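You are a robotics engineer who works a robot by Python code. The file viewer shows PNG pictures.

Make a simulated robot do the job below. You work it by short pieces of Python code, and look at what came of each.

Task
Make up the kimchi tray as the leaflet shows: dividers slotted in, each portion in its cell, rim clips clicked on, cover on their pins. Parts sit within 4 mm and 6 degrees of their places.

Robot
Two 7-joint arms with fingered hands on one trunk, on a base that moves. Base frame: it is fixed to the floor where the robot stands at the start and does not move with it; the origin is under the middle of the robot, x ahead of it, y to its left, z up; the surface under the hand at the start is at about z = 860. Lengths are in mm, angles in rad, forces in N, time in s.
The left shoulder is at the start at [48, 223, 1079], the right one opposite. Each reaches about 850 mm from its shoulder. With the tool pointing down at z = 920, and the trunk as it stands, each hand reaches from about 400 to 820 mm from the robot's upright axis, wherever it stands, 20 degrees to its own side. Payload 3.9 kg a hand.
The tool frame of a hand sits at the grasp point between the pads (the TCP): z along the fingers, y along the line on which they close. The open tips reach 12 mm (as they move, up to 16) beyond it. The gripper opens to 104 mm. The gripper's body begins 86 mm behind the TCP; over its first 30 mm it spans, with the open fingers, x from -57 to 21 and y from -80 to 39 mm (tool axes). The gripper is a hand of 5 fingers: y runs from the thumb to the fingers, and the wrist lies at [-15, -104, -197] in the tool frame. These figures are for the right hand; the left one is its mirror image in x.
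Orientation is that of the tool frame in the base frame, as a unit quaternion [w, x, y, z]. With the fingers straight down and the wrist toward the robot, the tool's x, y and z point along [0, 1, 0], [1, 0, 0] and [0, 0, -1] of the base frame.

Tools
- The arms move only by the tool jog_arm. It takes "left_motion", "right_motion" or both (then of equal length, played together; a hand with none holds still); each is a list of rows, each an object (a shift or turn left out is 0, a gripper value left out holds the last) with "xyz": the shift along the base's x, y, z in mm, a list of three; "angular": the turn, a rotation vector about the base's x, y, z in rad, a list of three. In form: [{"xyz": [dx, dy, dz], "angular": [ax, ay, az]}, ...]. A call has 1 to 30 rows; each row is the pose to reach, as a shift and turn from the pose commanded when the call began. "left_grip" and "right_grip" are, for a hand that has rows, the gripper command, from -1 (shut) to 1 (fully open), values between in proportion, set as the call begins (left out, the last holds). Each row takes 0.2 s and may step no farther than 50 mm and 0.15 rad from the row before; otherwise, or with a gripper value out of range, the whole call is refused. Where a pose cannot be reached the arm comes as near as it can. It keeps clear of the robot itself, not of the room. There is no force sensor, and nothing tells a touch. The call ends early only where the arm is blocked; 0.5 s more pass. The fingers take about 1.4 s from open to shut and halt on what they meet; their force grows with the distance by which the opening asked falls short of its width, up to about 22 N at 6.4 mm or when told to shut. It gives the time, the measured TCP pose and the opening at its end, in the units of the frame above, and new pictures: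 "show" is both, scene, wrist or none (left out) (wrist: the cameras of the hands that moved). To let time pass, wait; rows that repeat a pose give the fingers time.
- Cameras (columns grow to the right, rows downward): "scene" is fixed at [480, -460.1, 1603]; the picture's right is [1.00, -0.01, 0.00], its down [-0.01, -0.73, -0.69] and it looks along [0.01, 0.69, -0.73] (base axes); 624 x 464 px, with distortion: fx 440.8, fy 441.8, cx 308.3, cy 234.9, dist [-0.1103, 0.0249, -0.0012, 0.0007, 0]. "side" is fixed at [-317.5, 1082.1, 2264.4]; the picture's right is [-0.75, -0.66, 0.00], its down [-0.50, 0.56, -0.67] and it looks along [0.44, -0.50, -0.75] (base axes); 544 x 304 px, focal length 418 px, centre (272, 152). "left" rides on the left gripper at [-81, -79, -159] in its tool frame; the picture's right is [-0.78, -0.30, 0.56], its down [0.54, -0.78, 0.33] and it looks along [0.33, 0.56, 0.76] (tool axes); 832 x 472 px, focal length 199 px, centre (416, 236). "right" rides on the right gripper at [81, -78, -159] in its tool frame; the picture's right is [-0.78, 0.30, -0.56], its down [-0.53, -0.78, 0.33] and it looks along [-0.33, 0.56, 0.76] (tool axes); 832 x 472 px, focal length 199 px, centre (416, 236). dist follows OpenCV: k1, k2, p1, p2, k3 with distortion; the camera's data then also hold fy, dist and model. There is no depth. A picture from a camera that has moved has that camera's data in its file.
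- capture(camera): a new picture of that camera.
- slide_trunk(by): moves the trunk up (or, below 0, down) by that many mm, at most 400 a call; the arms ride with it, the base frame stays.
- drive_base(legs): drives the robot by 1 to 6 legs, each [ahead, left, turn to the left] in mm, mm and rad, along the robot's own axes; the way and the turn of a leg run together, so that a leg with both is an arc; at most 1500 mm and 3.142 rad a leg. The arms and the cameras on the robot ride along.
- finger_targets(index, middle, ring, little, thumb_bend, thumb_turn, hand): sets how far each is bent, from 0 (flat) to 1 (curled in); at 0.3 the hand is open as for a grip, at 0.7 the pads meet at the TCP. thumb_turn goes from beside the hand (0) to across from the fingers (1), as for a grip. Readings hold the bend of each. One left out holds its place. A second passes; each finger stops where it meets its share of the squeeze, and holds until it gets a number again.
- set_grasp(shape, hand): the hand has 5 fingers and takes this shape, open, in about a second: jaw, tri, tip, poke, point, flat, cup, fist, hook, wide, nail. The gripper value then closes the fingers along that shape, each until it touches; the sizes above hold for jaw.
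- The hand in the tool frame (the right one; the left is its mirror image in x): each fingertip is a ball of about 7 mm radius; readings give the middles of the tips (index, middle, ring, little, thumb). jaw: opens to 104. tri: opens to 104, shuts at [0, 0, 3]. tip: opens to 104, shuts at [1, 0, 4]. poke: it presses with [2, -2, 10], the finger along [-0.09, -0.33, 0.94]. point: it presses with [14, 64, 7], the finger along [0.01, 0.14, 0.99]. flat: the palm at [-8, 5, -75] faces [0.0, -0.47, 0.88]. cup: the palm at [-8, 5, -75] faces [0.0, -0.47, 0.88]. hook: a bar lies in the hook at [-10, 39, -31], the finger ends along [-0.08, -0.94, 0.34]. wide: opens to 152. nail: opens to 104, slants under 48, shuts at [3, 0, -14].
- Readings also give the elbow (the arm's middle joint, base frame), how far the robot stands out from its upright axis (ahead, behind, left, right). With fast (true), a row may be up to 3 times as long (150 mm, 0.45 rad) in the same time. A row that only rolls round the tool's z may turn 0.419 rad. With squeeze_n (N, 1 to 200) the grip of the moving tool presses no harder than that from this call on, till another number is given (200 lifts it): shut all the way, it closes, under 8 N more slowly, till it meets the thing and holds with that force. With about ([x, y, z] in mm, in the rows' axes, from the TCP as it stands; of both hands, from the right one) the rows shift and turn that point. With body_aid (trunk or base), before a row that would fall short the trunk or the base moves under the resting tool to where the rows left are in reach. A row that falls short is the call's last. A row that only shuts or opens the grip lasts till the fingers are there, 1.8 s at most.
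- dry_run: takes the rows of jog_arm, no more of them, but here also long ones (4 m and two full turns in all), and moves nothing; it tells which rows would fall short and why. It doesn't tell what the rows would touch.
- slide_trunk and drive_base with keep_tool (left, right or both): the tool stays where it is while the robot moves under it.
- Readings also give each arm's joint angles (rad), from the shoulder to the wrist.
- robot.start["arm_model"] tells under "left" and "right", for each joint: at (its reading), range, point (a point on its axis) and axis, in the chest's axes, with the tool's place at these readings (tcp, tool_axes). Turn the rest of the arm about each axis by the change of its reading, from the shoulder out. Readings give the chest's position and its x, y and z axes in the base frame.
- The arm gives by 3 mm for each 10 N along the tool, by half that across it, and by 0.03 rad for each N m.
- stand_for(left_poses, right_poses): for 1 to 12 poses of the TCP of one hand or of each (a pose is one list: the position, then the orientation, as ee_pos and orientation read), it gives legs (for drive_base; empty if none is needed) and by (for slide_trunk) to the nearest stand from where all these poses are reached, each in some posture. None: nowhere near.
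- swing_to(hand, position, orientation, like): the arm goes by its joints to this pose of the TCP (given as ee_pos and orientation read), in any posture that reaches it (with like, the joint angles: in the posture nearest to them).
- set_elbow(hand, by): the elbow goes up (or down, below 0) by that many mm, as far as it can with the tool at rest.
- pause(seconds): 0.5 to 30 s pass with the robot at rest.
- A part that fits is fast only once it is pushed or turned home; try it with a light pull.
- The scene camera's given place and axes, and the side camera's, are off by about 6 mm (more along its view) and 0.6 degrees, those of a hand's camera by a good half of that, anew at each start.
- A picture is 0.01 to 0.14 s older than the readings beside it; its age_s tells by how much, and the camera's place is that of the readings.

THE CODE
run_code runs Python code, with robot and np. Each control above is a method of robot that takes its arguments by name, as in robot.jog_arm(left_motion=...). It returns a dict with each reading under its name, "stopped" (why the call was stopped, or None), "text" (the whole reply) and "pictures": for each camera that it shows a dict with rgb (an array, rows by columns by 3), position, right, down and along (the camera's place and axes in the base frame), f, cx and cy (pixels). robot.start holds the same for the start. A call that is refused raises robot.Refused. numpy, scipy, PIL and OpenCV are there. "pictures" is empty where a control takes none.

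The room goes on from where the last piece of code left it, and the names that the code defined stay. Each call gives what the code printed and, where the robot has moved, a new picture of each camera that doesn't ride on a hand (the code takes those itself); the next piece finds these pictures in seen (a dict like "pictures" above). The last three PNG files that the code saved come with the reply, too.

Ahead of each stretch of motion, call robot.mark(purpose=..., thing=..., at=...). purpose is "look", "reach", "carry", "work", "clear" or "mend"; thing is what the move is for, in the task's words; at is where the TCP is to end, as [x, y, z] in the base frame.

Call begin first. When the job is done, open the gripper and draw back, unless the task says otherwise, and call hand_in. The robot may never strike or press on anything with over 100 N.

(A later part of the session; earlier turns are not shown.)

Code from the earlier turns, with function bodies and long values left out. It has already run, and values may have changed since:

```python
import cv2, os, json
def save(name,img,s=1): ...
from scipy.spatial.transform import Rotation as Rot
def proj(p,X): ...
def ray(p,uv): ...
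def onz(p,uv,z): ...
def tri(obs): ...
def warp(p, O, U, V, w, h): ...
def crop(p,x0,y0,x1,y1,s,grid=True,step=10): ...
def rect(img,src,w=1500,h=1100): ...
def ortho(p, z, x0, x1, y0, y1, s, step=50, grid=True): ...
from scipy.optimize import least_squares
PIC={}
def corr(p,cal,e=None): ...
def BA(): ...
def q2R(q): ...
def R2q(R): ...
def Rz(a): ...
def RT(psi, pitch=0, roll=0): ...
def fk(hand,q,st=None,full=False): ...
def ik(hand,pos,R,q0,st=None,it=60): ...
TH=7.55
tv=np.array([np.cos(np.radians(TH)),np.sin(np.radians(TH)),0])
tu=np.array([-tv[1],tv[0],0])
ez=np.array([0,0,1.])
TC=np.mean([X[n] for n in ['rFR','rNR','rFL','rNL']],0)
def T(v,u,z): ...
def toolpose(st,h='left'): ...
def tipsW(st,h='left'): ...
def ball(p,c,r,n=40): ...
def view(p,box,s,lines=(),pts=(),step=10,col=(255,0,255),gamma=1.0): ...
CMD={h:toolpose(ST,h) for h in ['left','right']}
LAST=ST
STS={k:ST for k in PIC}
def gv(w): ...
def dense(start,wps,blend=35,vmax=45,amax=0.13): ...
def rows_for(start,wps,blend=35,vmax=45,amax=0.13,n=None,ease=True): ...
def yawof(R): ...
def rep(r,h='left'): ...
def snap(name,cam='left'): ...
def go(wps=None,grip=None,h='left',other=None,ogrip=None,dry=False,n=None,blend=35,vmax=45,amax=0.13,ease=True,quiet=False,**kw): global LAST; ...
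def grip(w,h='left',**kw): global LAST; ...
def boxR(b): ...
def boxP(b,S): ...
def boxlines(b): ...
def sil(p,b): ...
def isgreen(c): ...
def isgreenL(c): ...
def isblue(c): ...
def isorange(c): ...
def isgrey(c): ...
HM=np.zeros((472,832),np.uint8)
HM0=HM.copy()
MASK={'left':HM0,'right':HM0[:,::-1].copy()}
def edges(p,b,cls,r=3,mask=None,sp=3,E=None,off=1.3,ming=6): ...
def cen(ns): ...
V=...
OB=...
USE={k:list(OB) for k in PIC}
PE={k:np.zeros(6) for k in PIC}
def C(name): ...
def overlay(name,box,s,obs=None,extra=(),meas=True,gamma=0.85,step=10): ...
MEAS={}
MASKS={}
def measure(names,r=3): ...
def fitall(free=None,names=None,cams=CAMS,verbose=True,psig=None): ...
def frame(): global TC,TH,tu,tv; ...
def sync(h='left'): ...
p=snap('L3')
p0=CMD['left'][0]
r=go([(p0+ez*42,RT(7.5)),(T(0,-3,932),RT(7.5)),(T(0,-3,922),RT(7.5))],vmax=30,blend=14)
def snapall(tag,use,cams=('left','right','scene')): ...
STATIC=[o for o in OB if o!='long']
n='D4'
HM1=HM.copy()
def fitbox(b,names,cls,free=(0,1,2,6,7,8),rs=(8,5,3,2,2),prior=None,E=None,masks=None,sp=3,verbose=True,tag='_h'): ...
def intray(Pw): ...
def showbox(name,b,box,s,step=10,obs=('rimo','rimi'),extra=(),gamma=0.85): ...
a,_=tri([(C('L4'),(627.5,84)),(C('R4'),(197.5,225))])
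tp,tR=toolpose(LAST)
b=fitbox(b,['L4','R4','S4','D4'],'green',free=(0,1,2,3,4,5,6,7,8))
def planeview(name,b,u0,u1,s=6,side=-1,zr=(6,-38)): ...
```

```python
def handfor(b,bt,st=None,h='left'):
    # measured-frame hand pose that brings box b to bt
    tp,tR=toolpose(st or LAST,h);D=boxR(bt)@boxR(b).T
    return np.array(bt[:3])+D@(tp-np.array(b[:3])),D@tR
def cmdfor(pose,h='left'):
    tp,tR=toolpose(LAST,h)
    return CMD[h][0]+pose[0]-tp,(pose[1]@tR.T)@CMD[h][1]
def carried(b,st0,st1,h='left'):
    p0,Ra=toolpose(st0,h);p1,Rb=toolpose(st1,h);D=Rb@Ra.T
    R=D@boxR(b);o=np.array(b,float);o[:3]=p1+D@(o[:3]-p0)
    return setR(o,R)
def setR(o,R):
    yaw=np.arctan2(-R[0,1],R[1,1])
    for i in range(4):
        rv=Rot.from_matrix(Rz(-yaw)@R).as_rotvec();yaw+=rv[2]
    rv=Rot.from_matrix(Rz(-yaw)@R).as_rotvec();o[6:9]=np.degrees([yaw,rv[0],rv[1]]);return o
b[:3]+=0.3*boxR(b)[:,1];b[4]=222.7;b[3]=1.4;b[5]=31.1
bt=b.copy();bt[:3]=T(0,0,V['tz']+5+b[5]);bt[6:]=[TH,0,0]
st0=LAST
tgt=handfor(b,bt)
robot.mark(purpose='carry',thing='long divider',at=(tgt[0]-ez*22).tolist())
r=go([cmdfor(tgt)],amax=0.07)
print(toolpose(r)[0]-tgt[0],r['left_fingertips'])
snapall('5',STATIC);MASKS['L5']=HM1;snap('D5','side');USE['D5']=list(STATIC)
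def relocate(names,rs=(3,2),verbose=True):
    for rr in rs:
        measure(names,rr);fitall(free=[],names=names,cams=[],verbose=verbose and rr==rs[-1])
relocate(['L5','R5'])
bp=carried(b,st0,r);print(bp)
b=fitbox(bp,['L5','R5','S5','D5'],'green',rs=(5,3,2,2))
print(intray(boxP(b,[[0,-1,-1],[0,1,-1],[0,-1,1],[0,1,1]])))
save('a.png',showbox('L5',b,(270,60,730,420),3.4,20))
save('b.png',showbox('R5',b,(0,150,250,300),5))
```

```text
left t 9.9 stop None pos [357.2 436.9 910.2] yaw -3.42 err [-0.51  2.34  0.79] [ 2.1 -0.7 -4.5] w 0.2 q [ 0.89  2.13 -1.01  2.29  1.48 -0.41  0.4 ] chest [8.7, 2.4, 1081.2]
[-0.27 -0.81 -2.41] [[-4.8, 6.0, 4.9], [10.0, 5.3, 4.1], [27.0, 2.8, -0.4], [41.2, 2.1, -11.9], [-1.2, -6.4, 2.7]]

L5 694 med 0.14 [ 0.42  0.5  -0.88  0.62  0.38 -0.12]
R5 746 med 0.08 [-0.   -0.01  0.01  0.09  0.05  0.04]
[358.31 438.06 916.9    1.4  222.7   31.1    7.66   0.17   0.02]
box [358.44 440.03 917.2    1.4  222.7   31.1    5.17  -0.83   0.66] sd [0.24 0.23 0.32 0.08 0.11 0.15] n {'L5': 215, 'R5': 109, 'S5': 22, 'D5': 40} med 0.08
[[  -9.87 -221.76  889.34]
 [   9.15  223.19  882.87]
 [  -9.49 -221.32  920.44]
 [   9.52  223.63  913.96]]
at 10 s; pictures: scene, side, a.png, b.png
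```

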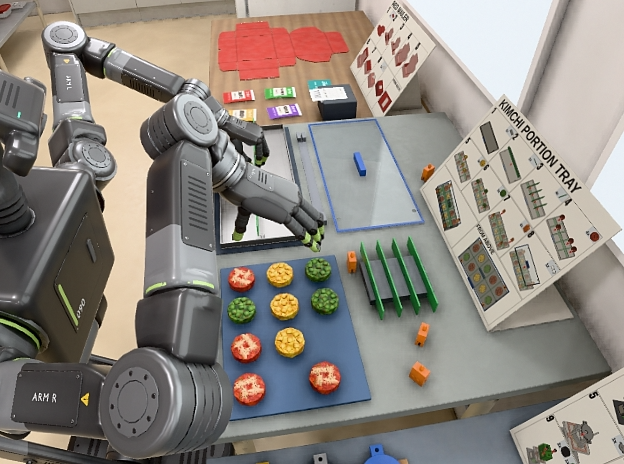

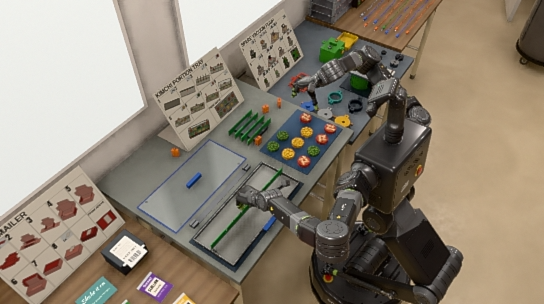

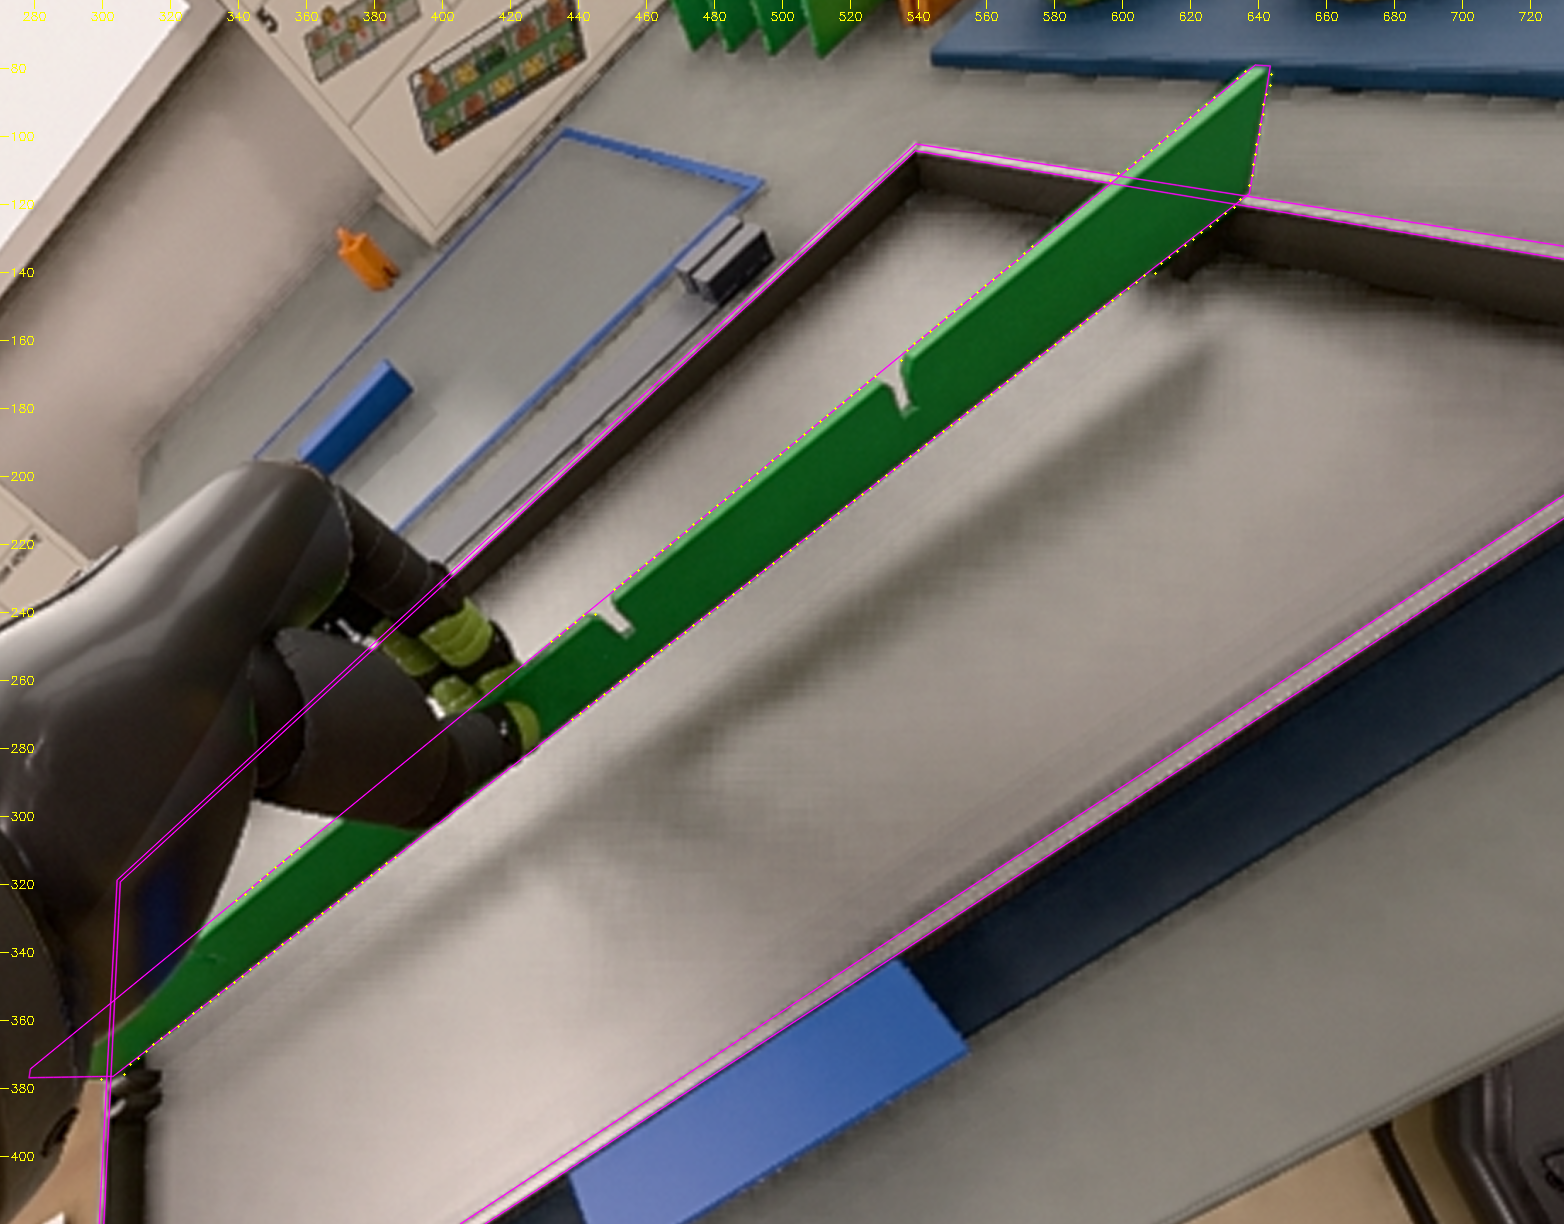

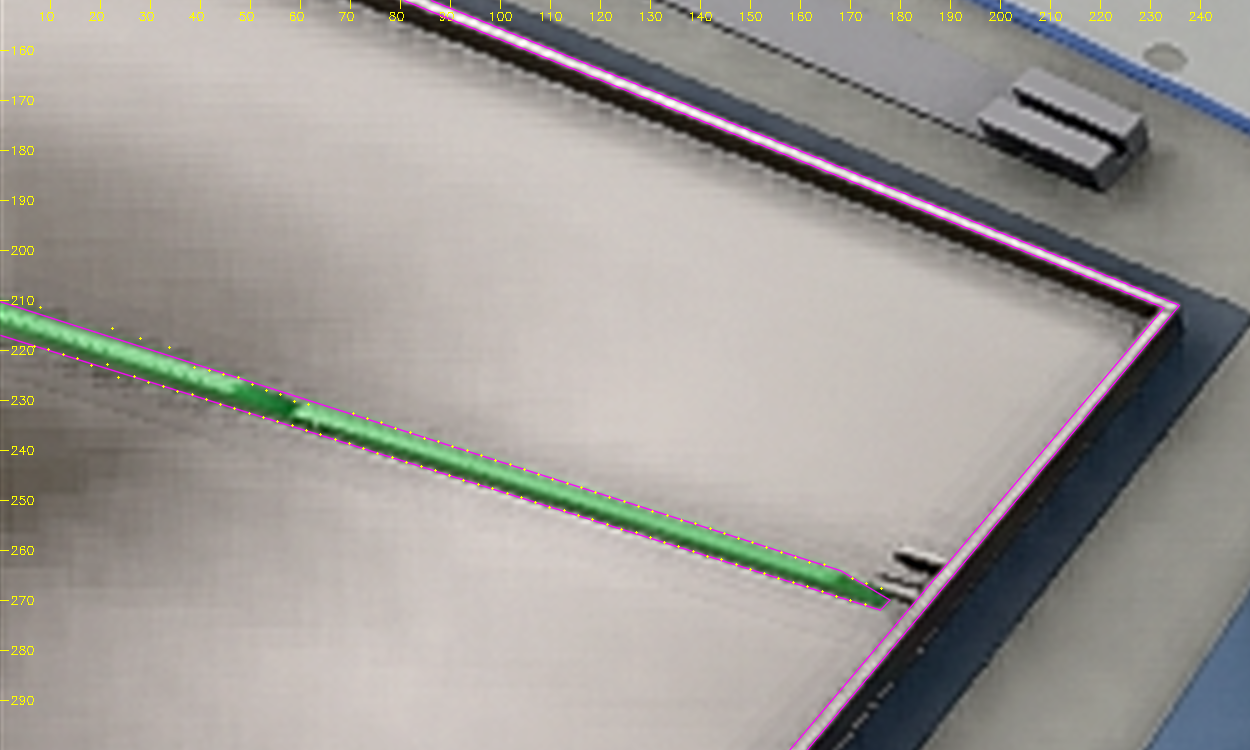

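```python
def meas_long(tag,bp,rs=(5,3,2,2)):
    snapall(tag,STATIC);MASKS['L'+tag]=HM1;snap('D'+tag,'side');USE['D'+tag]=list(STATIC)
    relocate(['L'+tag,'R'+tag],verbose=False)
    b=fitbox(bp,[c+tag for c in 'LRSD'],'green',rs=rs)
    print('ends (v,u,z) R/L bottom',intray(boxP(b,[[0,-1,-1],[0,1,-1]])).round(1).tolist(),'t',STS['L'+tag]['time'],STS['L'+tag]['left_fingertips'])
    return b
b=meas_long('6',b)
save('a.png',showbox('L6',b,(280,340,350,410),14,gamma=0.6))
```

```text
box [358.45 440.03 917.22   1.4  222.7   31.1    5.17  -0.83   0.67] sd [0.23 0.23 0.32 0.08 0.11 0.14] n {'L6': 215, 'R6': 110, 'S6': 22, 'D6': 40} med 0.08
ends (v,u,z) R/L bottom [[-9.9, -221.8, 889.3], [9.1, 223.2, 882.9]] t 9.9 [[-4.8, 6.0, 4.9], [10.0, 5.3, 4.1], [27.0, 2.8, -0.4], [41.2, 2.1, -11.9], [-1.2, -6.4, 2.7]]
at 10 s; pictures: a.png
```

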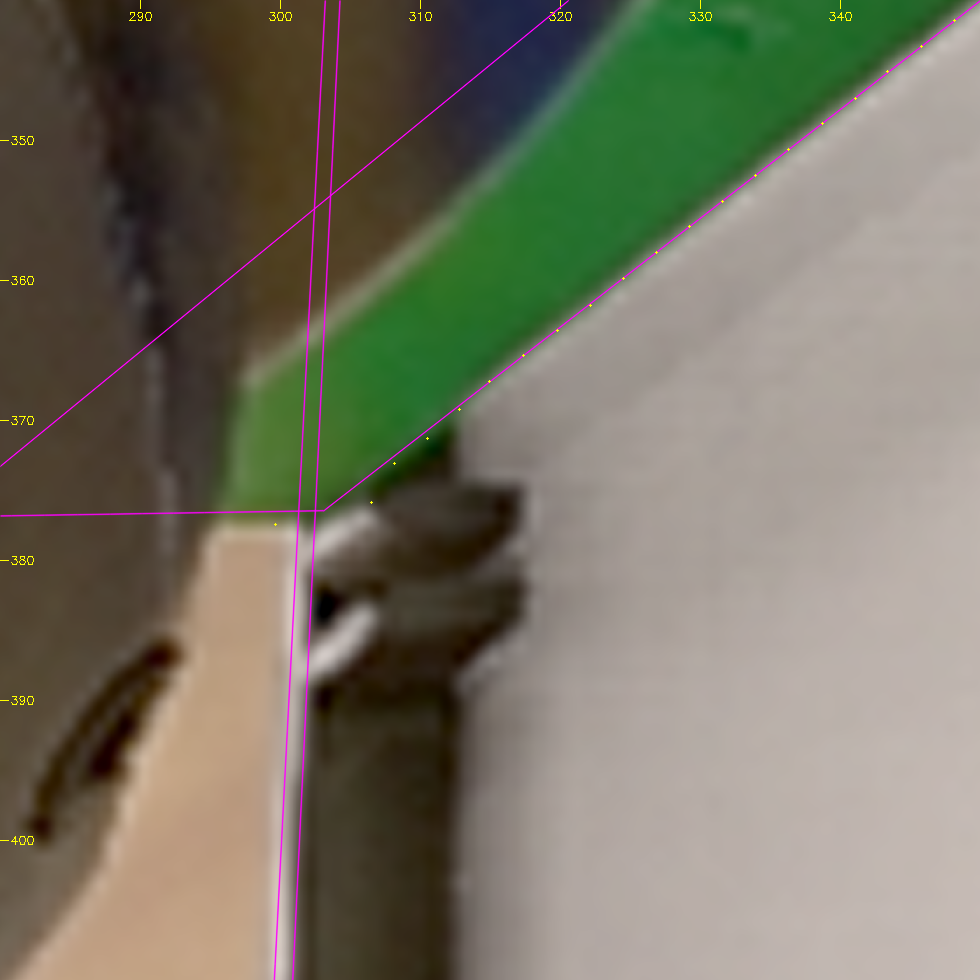

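```python
b1=b.copy();b1[:3]=T(0,0,V['tz']+4+b[5]);b1[7:]=0
bt=b1.copy();bt[6]=TH
st0=LAST
r=go([cmdfor(handfor(b,b1)),cmdfor(handfor(b,bt))],amax=0.02,vmax=7,blend=0)
bp=carried(b,st0,r);print(bp)
b=meas_long('7',bp)
save('a.png',showbox('L7',b,(270,60,730,420),3.4,20))
save('b.png',showbox('R7',b,(100,220,220,300),8))
```

```text
left t 11.1 stop None pos [359.1 437.3 911. ] yaw -1.36 err [1.05 3.82 0.57] [-1.  -3.3 -9.3] w 0.2 q [ 0.9   2.12 -1.02  2.32  1.32 -0.43  0.57] chest [8.7, 2.4, 1081.2]
[360.14 440.38 918.07   1.4  222.7   31.1    7.35  -0.2   -0.14]
box [359.45 439.23 917.72   1.4  222.7   31.1    6.96  -0.44  -0.01] sd [0.24 0.26 0.32 0.09 0.12 0.15] n {'L7': 211, 'R7': 115, 'S7': 21, 'D7': 38} med 0.08
ends (v,u,z) R/L bottom [[-1.7, -222.7, 888.3], [3.5, 222.7, 884.9]] t 11.1 [[-4.8, 6.0, 4.9], [10.0, 5.3, 4.1], [27.0, 2.8, -0.4], [41.2, 2.1, -11.9], [-1.2, -6.4, 2.7]]
at 11 s; pictures: scene, side, a.png, b.png
```

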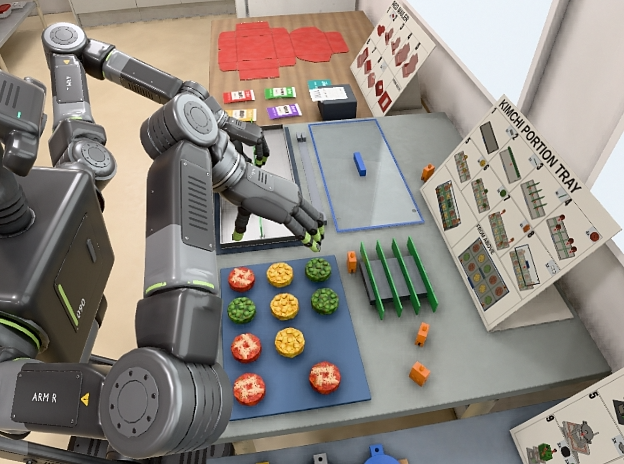

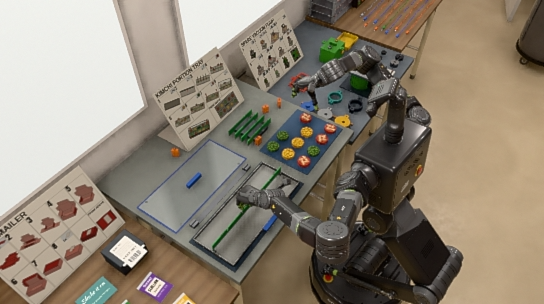

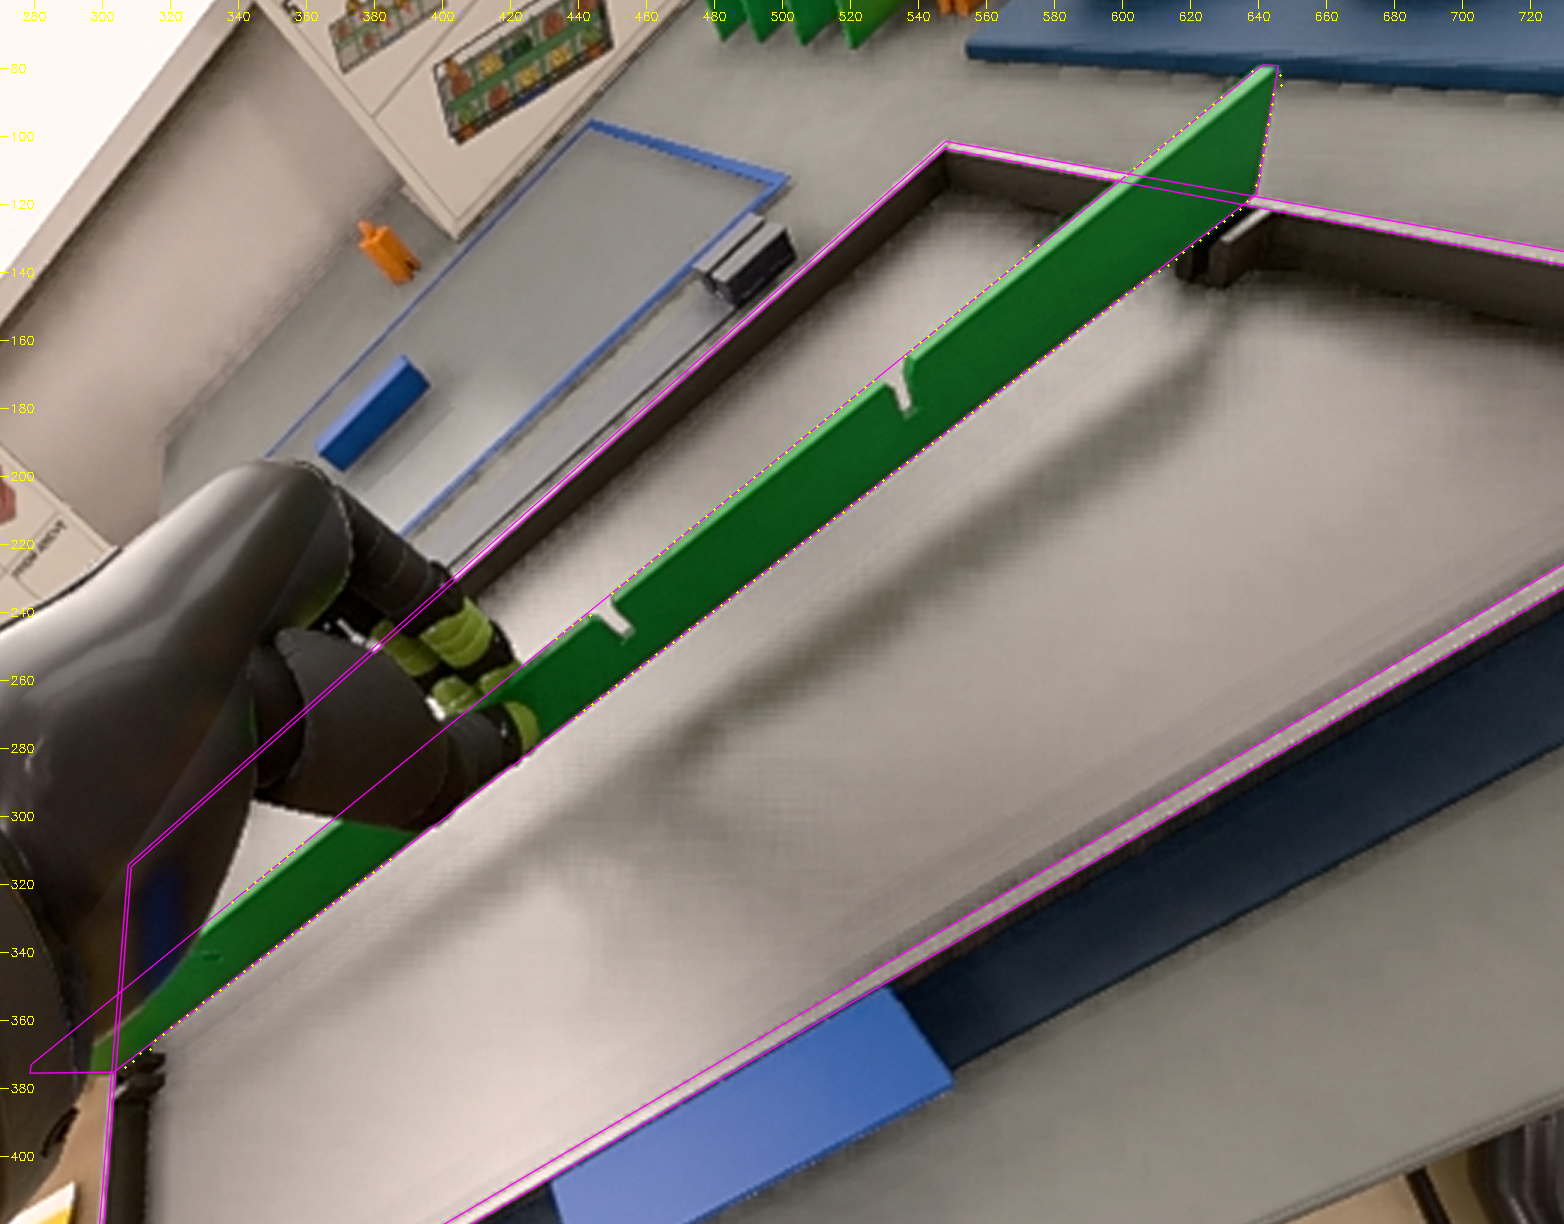

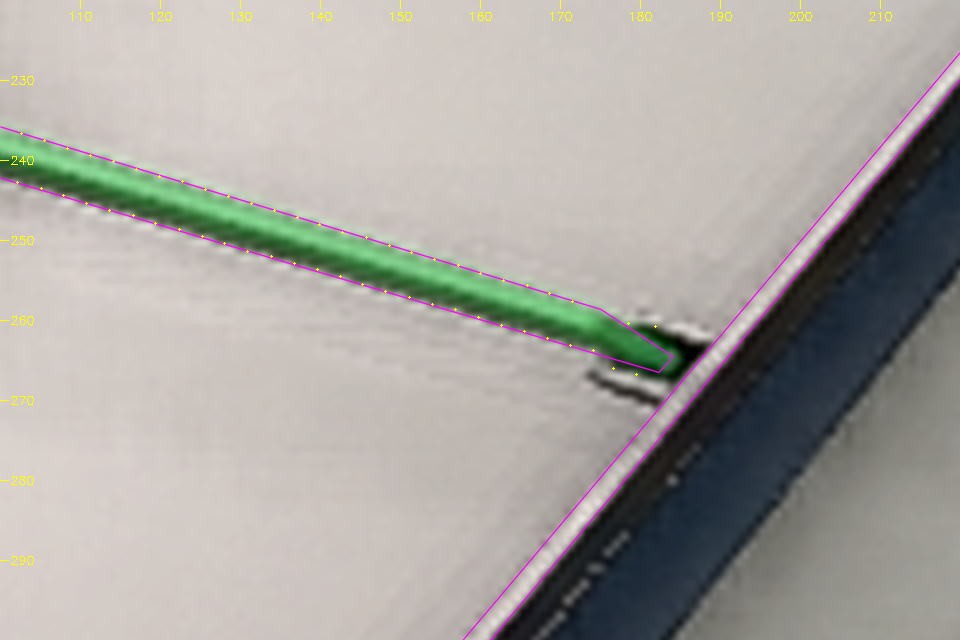

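```python
bt=b.copy();bt[:3]=T(0,0,V['tz']+2+b[5]);bt[6:]=[TH,0,0]
st0=LAST
r=go([cmdfor(handfor(b,bt))],amax=0.01,vmax=7,blend=0)
bp=carried(b,st0,r);print(bp)
b=meas_long('8',bp)
save('a.png',np.hstack([showbox('L8',b,(280,340,350,410),10,gamma=0.6),showbox('L8',b,(600,90,670,160),10,gamma=0.6)]))
save('b.png',showbox('R8',b,(100,220,220,300),8))
```

```text
left t 11.7 stop None pos [357.4 435.8 910.1] yaw -0.58 err [0.2  2.61 1.09] [-1.2 -7.3 -6.2] w 0.2 q [ 0.92  2.12 -1.02  2.33  1.28 -0.45  0.62] chest [8.7, 2.4, 1081.2]
[357.7  437.69 916.83   1.4  222.7   31.1    7.81  -0.05  -0.23]
box [358.31 439.66 917.53   1.4  222.7   31.1    7.81  -0.06  -0.09] sd [0.23 0.23 0.32 0.08 0.11 0.14] n {'L8': 215, 'R8': 118, 'S8': 18, 'D8': 42} med 0.08
ends (v,u,z) R/L bottom [[0.6, -221.9, 886.7], [-0.8, 223.5, 886.2]] t 11.7 [[-4.8, 6.0, 4.9], [10.0, 5.3, 4.1], [27.0, 2.8, -0.4], [41.2, 2.1, -11.9], [-1.2, -6.4, 2.7]]
at 12 s; pictures: scene, side, a.png, b.png
```

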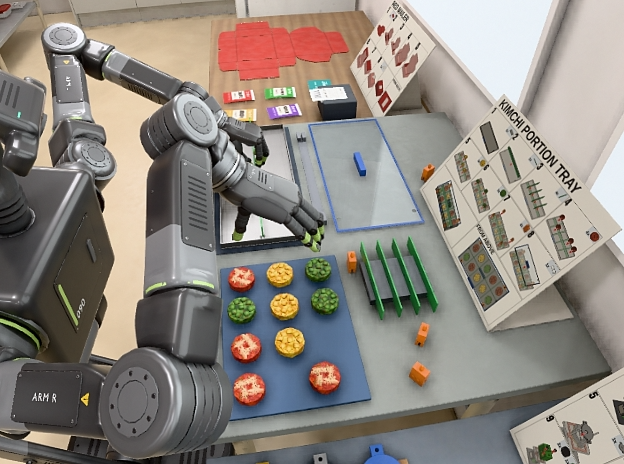

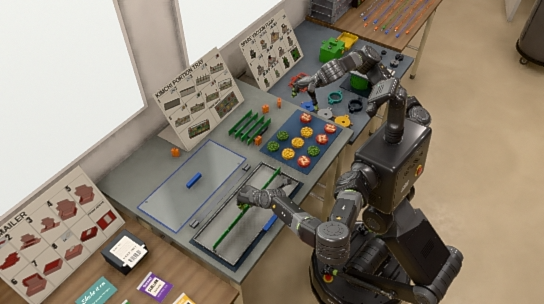

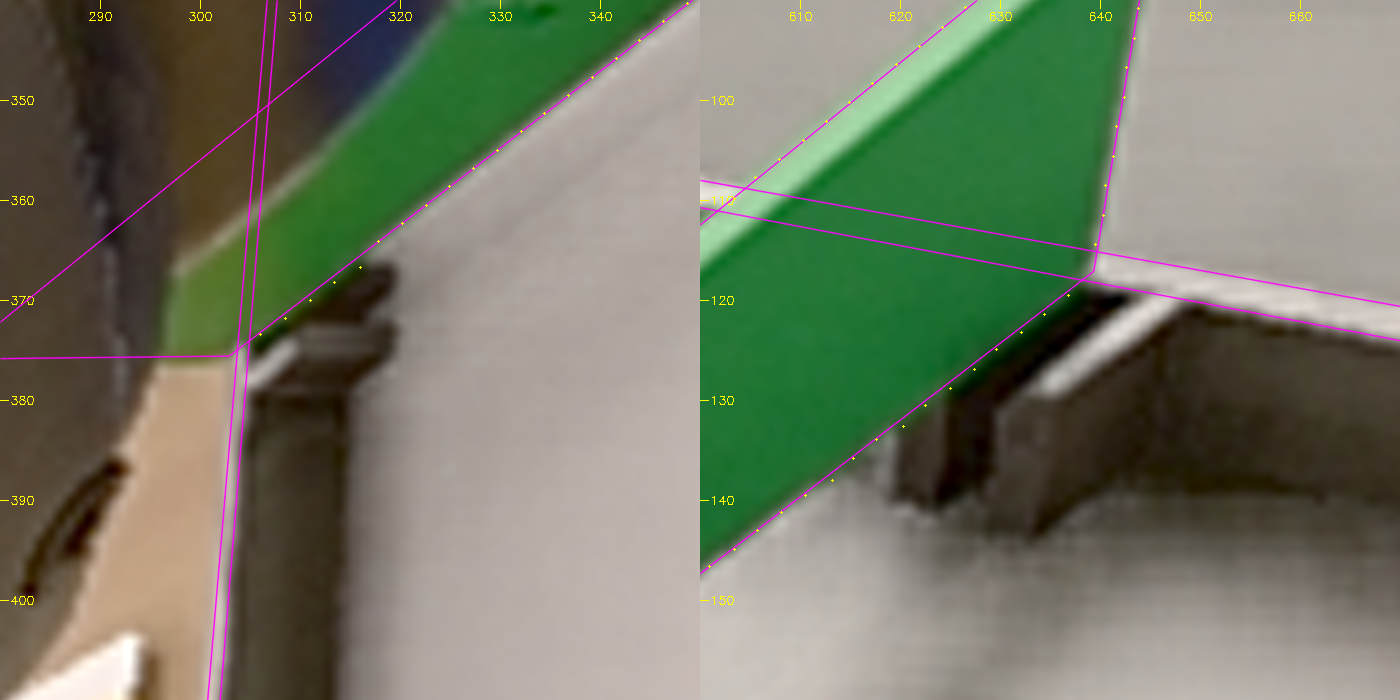

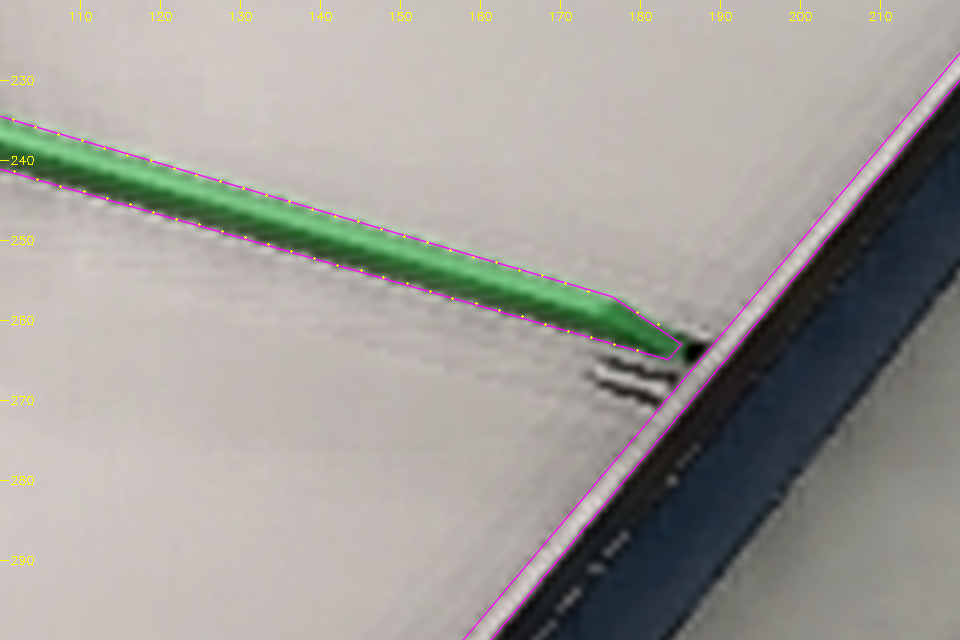

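```python
PSIG=np.array([.6,.6,.6,.001,.001,.001])
st0=LAST;p0,Rc=CMD['left']
robot.mark(purpose='work',thing='long divider',at=(toolpose(LAST)[0]-ez*22).tolist())
r=go([(p0-0.8*tu-ez*1.5,Rc),(p0-0.8*tu-ez*11,Rc)],vmax=4,blend=0)
bp=carried(b,st0,r);print(bp)
b=meas_long('9',bp,rs=(8,5,3,2,2))
save('a.png',np.hstack([showbox('L9',b,(280,340,350,410),10,gamma=0.6),showbox('L9',b,(600,80,670,150),10,gamma=0.6)]))
```

```text
left t 12.9 stop None pos [357.  435.8 899.2] yaw -0.58 err [-0.31  3.41  1.19] [-1.2 -7.3 -6.2] w 0.2 q [ 0.93  2.1  -1.07  2.33  1.19 -0.45  0.68] chest [8.8, 2.6, 1081.2]
[357.91 439.66 906.63   1.4  222.7   31.1    7.81  -0.06  -0.09]
box [357.63 438.45 905.82   1.4  222.7   31.1    7.52  -0.41  -0.98] sd [0.2  0.24 0.27 0.07 0.1  0.14] n {'L9': 210, 'R9': 113, 'S9': 19, 'D9': 43} med 0.08
ends (v,u,z) R/L bottom [[-0.9, -223.2, 876.3], [-0.1, 222.2, 873.1]] t 12.9 [[-4.8, 6.0, 4.9], [10.0, 5.3, 4.1], [28.1, 3.8, 1.6], [41.2, 2.1, -11.9], [-0.1, -6.0, 2.1]]
at 13 s; pictures: scene, side, a.png
```

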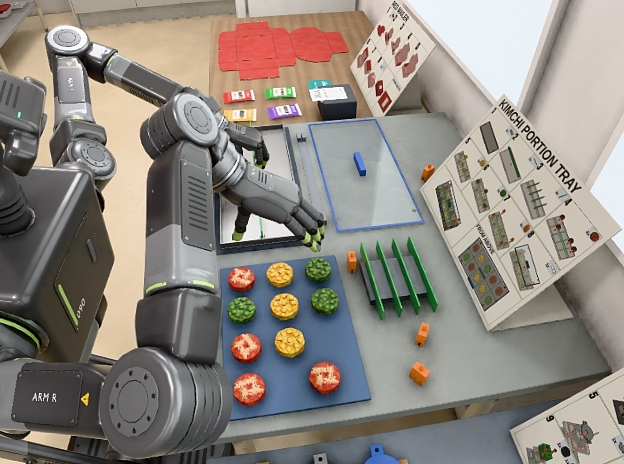

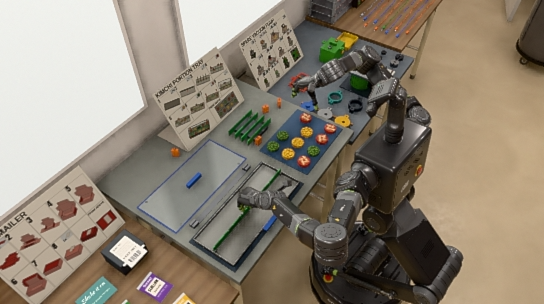

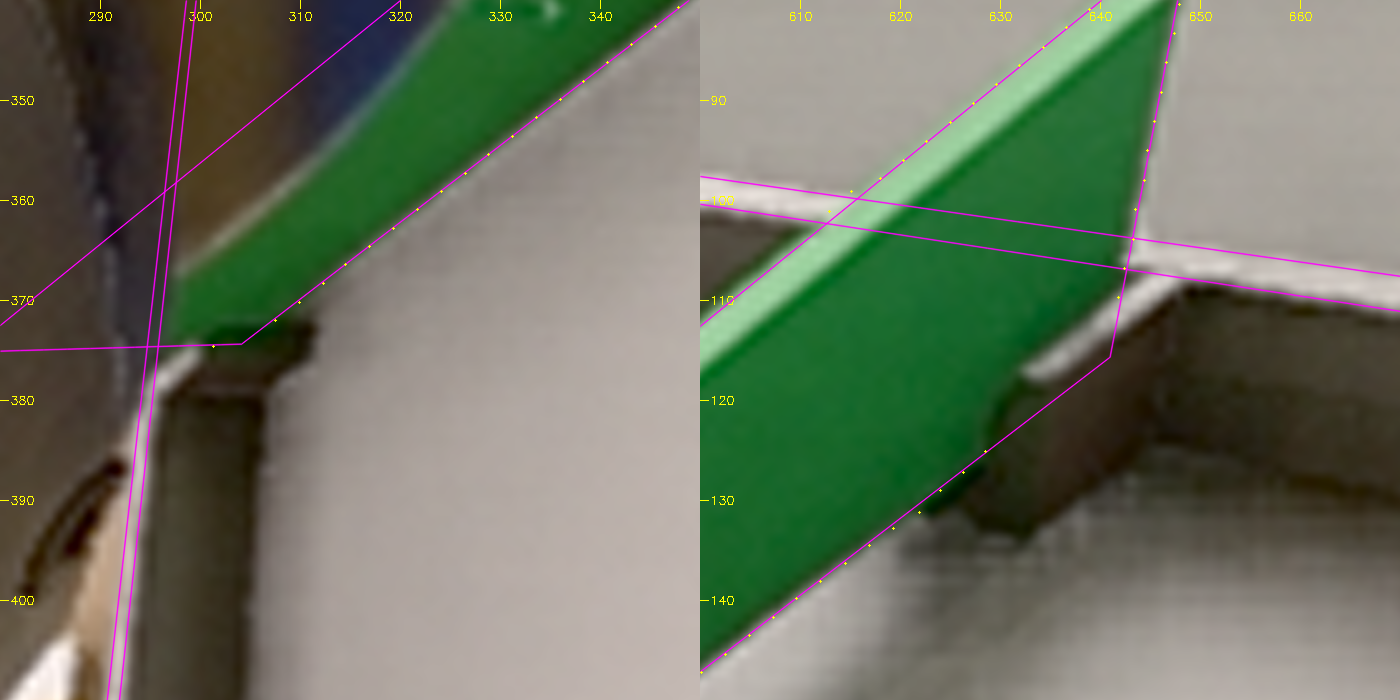

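```python
st0=LAST;p0,Rc=CMD['left']
r=go([(p0+0.4*tv+0.3*tu-ez*13,Rc)],vmax=4,blend=0)
bp=carried(b,st0,r);print(bp)
b=meas_long('10',bp,rs=(8,5,3,2,2))
save('a.png',np.hstack([showbox('L10',b,(280,340,350,410),10,gamma=0.6),showbox('L10',b,(600,70,670,140),10,gamma=0.6)]))
save('b.png',showbox('L10',b,(270,60,730,420),3.4,20))
```

```text
left t 14.2 stop None pos [358.3 436.  892.8] yaw -0.77 err [0.64 3.26 7.79] [  3.2 -14.4  -8.7] w 0.2 q [ 0.94  2.08 -1.1   2.33  1.13 -0.44  0.71] chest [7.7, 1.6, 1083.0]
[358.89 438.62 899.44   1.4  222.7   31.1    7.38  -0.21  -1.41]
box [358.82 438.05 899.27   1.4  222.7   31.1    7.69  -0.19   0.65] sd [0.26 0.25 0.33 0.09 0.11 0.23] n {'L10': 143, 'R10': 109, 'S10': 19, 'D10': 40} med 0.08
ends (v,u,z) R/L bottom [[0.0, -223.7, 868.9], [-0.5, 221.7, 867.4]] t 14.2 [[-4.9, 5.7, 4.4], [10.0, 5.3, 4.1], [27.8, 3.0, -1.4], [41.2, 2.1, -11.9], [-0.1, -6.0, 2.1]]
at 14 s; pictures: scene, side, a.png, b.png
```

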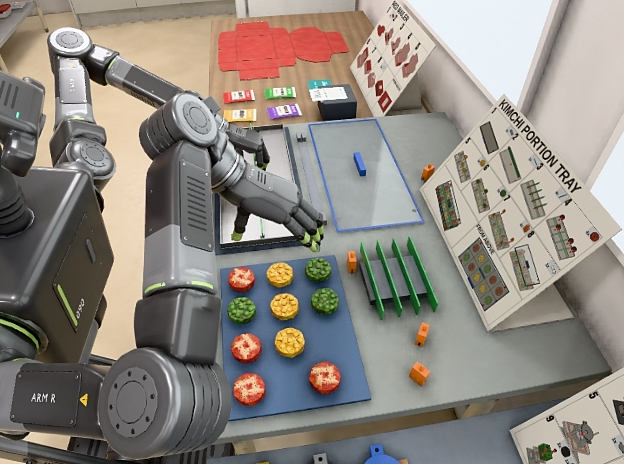

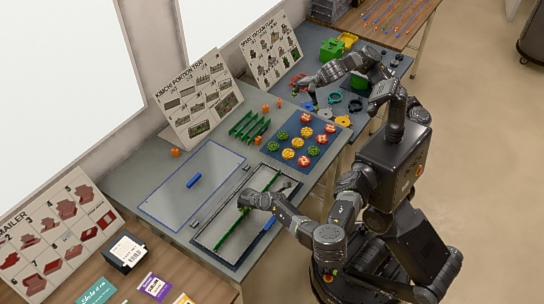

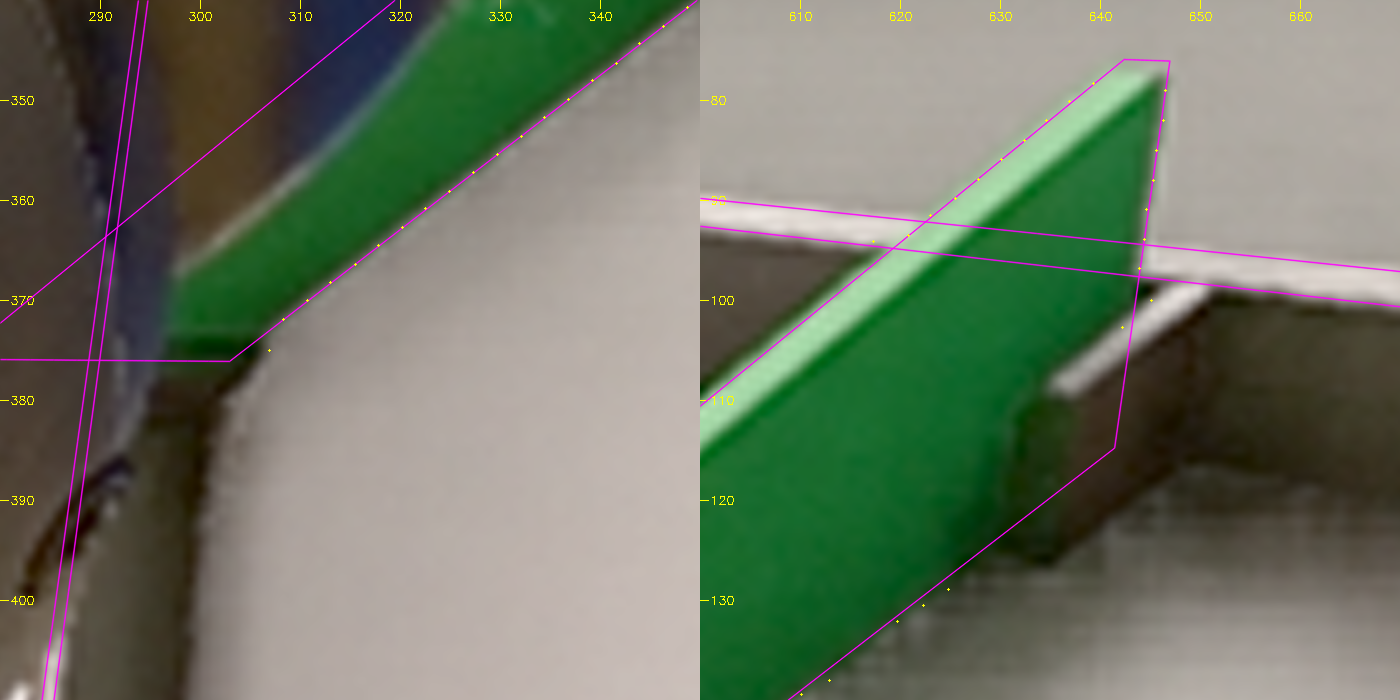

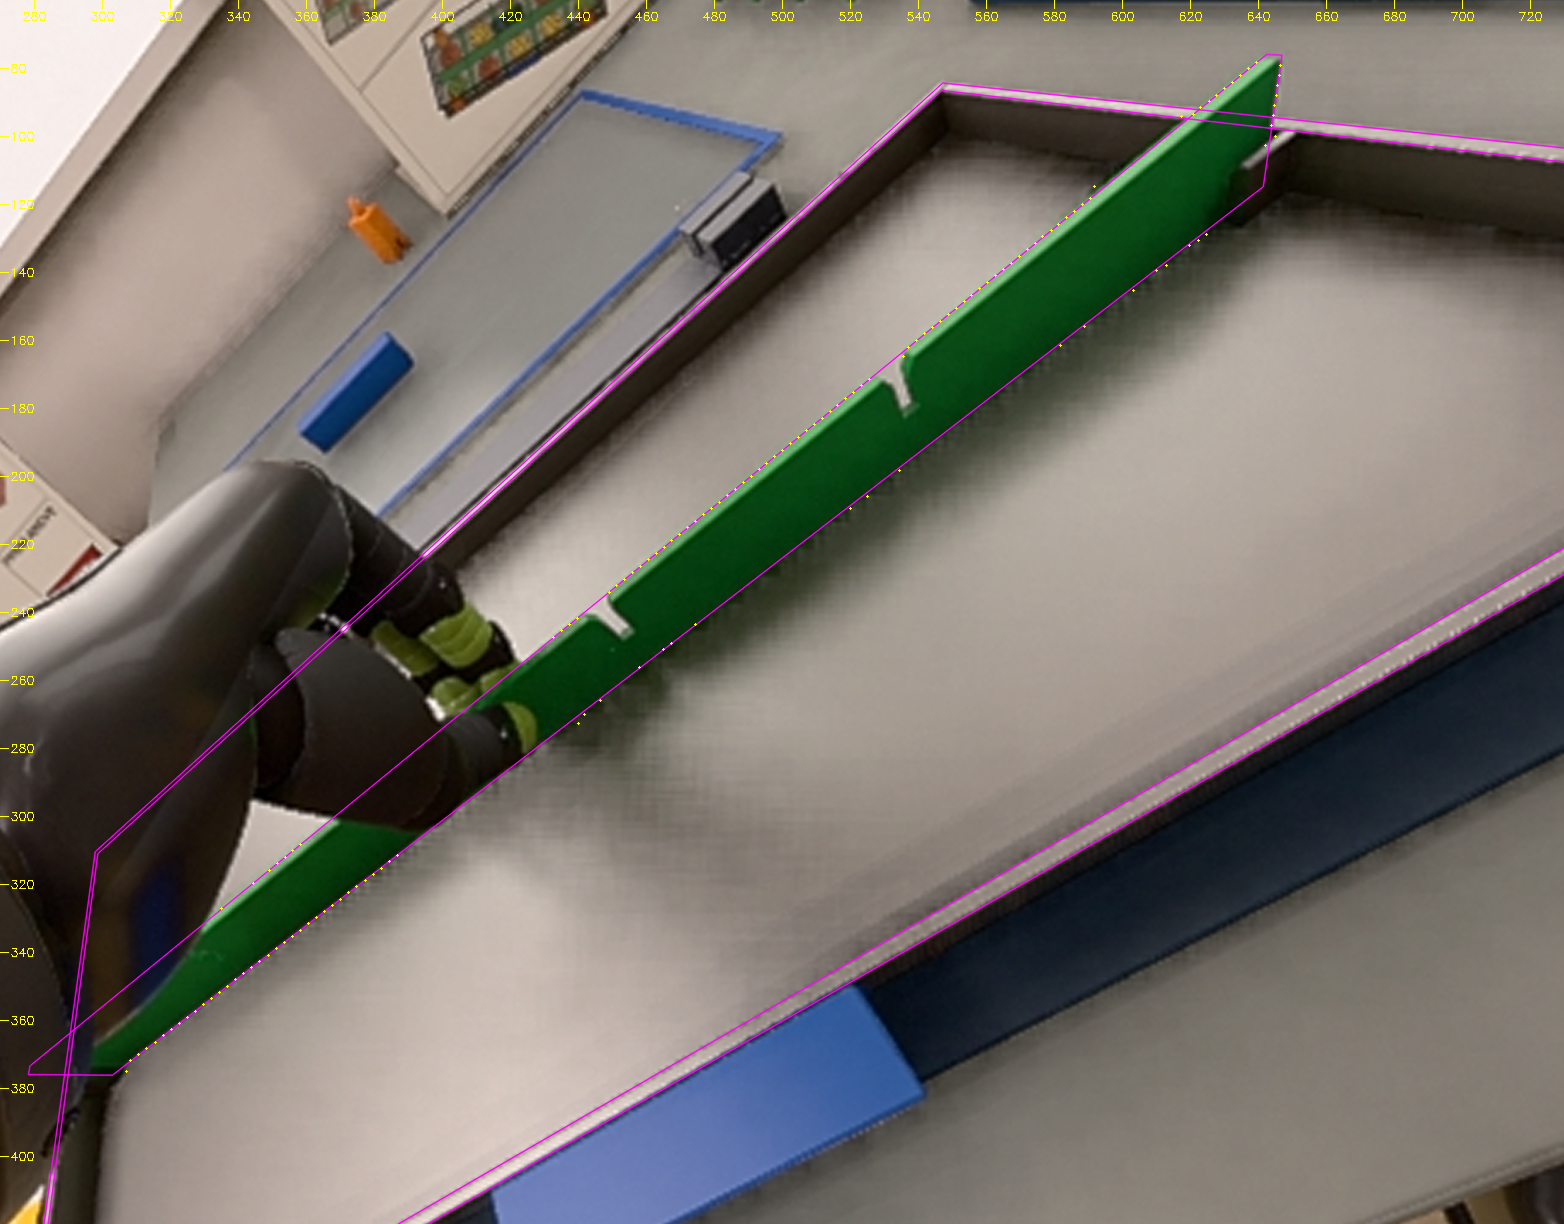

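```python
def onplane(p,uv,P0,n):
    d=ray(p,uv); return p['position']+d*((P0-p['position'])@n)/(d@n)
print('floor',intray(onplane(C('L10'),(660,117.2),T(0,-(V['tu']-V['tw']),0),tu)),intray(onplane(C('L8'),(660,139.5),T(0,-(V['tu']-V['tw']),0),tu)),intray(onplane(C('L4'),(661,165.6),T(-5.6,0,0),tv)))
st0=LAST;p0,Rc=CMD['left']
r=go([(p0+ez*9.5,Rc)],vmax=4,blend=0)
b11=meas_long('11',b,rs=(5,3,2,2))
print(PE['L11'],PE['R11'])
```

```text
floor [ -13.32 -224.16  869.01] [ -16.36 -224.16  867.14] [  -5.6  -214.4   868.45]
left t 15.3 stop None pos [357.  435.7 895.5] yaw -0.58 err [-0.66  2.96  0.99] [-1.2 -4.5 -6.2] w 0.2 q [ 0.93  2.09 -1.08  2.33  1.17 -0.44  0.69] chest [8.0, 1.6, 1082.0]
box [357.46 438.04 901.88   1.4  222.7   31.1    7.51   0.21  -2.02] sd [0.31 0.27 0.4  0.1  0.13 0.21] n {'L11': 161, 'R11': 114, 'S11': 23, 'D11': 45} med 0.10
ends (v,u,z) R/L bottom [[-0.6, -223.3, 870.0], [0.3, 222.1, 871.6]] t 15.3 [[-4.9, 5.7, 4.4], [10.0, 5.3, 4.1], [27.8, 3.0, -1.4], [41.2, 2.1, -11.9], [0.2, -6.8, 3.0]]
[ 0.45  0.37 -1.24  0.    0.    0.  ] [ 0.31 -0.58 -0.12 -0.    0.   -0.  ]
at 15 s; pictures: scene, side
```

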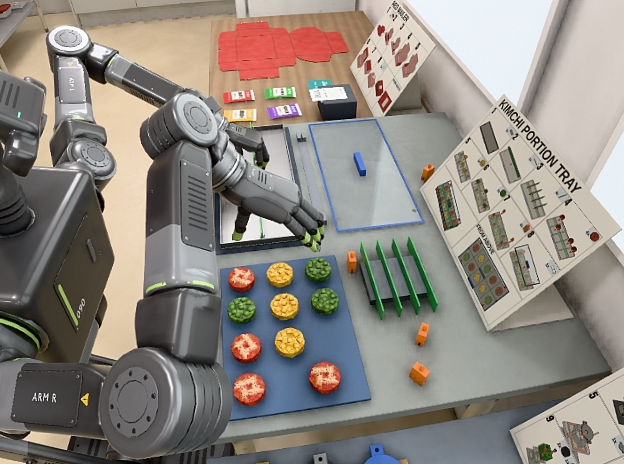

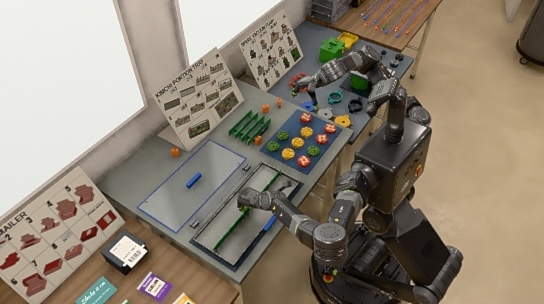

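```python
st0=LAST;p0,Rc=CMD['left']
r=go([(p0+0.5*tv+0.8*tu-ez*10,Rc)],vmax=5,blend=0)
b12=meas_long('12',b,rs=(5,3,2,2))
robot.mark(purpose='clear',thing='long divider',at=(toolpose(LAST)[0]+ez*60).tolist())
p0,Rc=CMD['left']
r=go([(p0+ez*6,Rc)],grip=22,n=2,ease=False)
print(r['left_fingertips'])
b13=meas_long('13',b,rs=(5,3,2,2))
```

```text
left t 16.2 stop None pos [357.7 436.4 892. ] yaw -0.74 err [-0.35  2.8   7.49] [ -1. -13.  -9.] w 0.2 q [ 0.93  2.08 -1.1   2.33  1.13 -0.44  0.71] chest [8.3, 0.7, 1082.1]
box [358.41 438.1  899.51   1.4  222.7   31.1    7.66  -0.12   0.17] sd [0.27 0.25 0.34 0.09 0.12 0.23] n {'L12': 145, 'R12': 110, 'S12': 19, 'D12': 38} med 0.09
ends (v,u,z) R/L bottom [[-0.2, -223.5, 868.9], [-0.5, 221.9, 868.0]] t 16.2 [[-4.9, 5.7, 4.4], [10.0, 5.3, 4.1], [27.8, 3.0, -1.4], [41.2, 2.1, -11.9], [0.2, -6.8, 3.0]]
left t 17.0 stop None pos [358.  437.3 891.2] yaw -0.50 err [-0.05  3.7   0.69] [-1.3  1.2 -4.8] w 2.9 q [ 0.92  2.08 -1.08  2.32  1.16 -0.44  0.69] chest [8.2, 2.8, 1083.2]
[[-5.5, 9.5, 4.9], [9.6, 8.7, 3.5], [27.6, 5.8, 0.2], [42.2, 4.9, -12.4], [0.1, -10.6, 3.6]]
box [359.04 439.23 899.23   1.4  222.7   31.1    7.55  -0.17   0.86] sd [0.27 0.26 0.35 0.09 0.12 0.23] n {'L13': 150, 'R13': 111, 'S13': 14, 'D13': 48} med 0.11
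ends (v,u,z) R/L bottom [[-0.2, -222.5, 868.8], [0.3, 222.9, 867.5]] t 17.0 [[-5.5, 9.5, 4.9], [9.6, 8.7, 3.5], [27.6, 5.8, 0.2], [42.2, 4.9, -12.4], [0.1, -10.6, 3.6]]
at 17 s; pictures: scene, side
```

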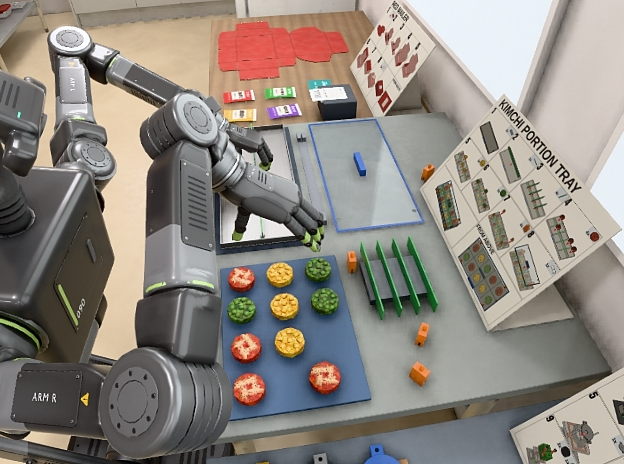

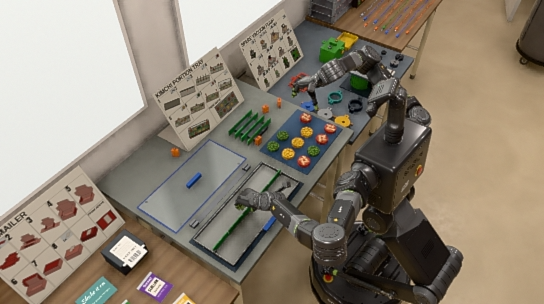

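```python
r=robot.capture(camera='left');print(r['time'],r['left_gripper_width'],r['left_fingertips'])
LONG=b13.copy()
p0,Rc=CMD['left']
wl=[(p0+ez*45,Rc),(np.array([440,400,975.]),RT(3))]
wr=[(np.array([345,-370,1090.]),RT(0))]
go(wl,other=wr,dry=True)
robot.mark(purpose='clear',thing='long divider',at=[440,400,975])
r=go(wl,other=wr,blend=20)
r=robot.set_grasp(shape='tri',hand='left');LAST=r
print(r['text'])
p=snap('L14');USE['L14']=list(STATIC);MASKS['L14']=HM0
save('a.png',p['rgb'],2)
save('b.png',view(p,(330,180,480,360),6,[ball(p,c,7) for c in tipsW(STS['L14'])]))
```

```text
Traceback (most recent call last):
  File "code26", line 2, in <module>
    r=robot.capture(camera='left');print(r['time'],r['left_gripper_width'],r['left_fingertips'])
                                         ~^^^^^^^^
KeyError: 'time'
at 17 s; pictures: none, as the robot has not moved
```

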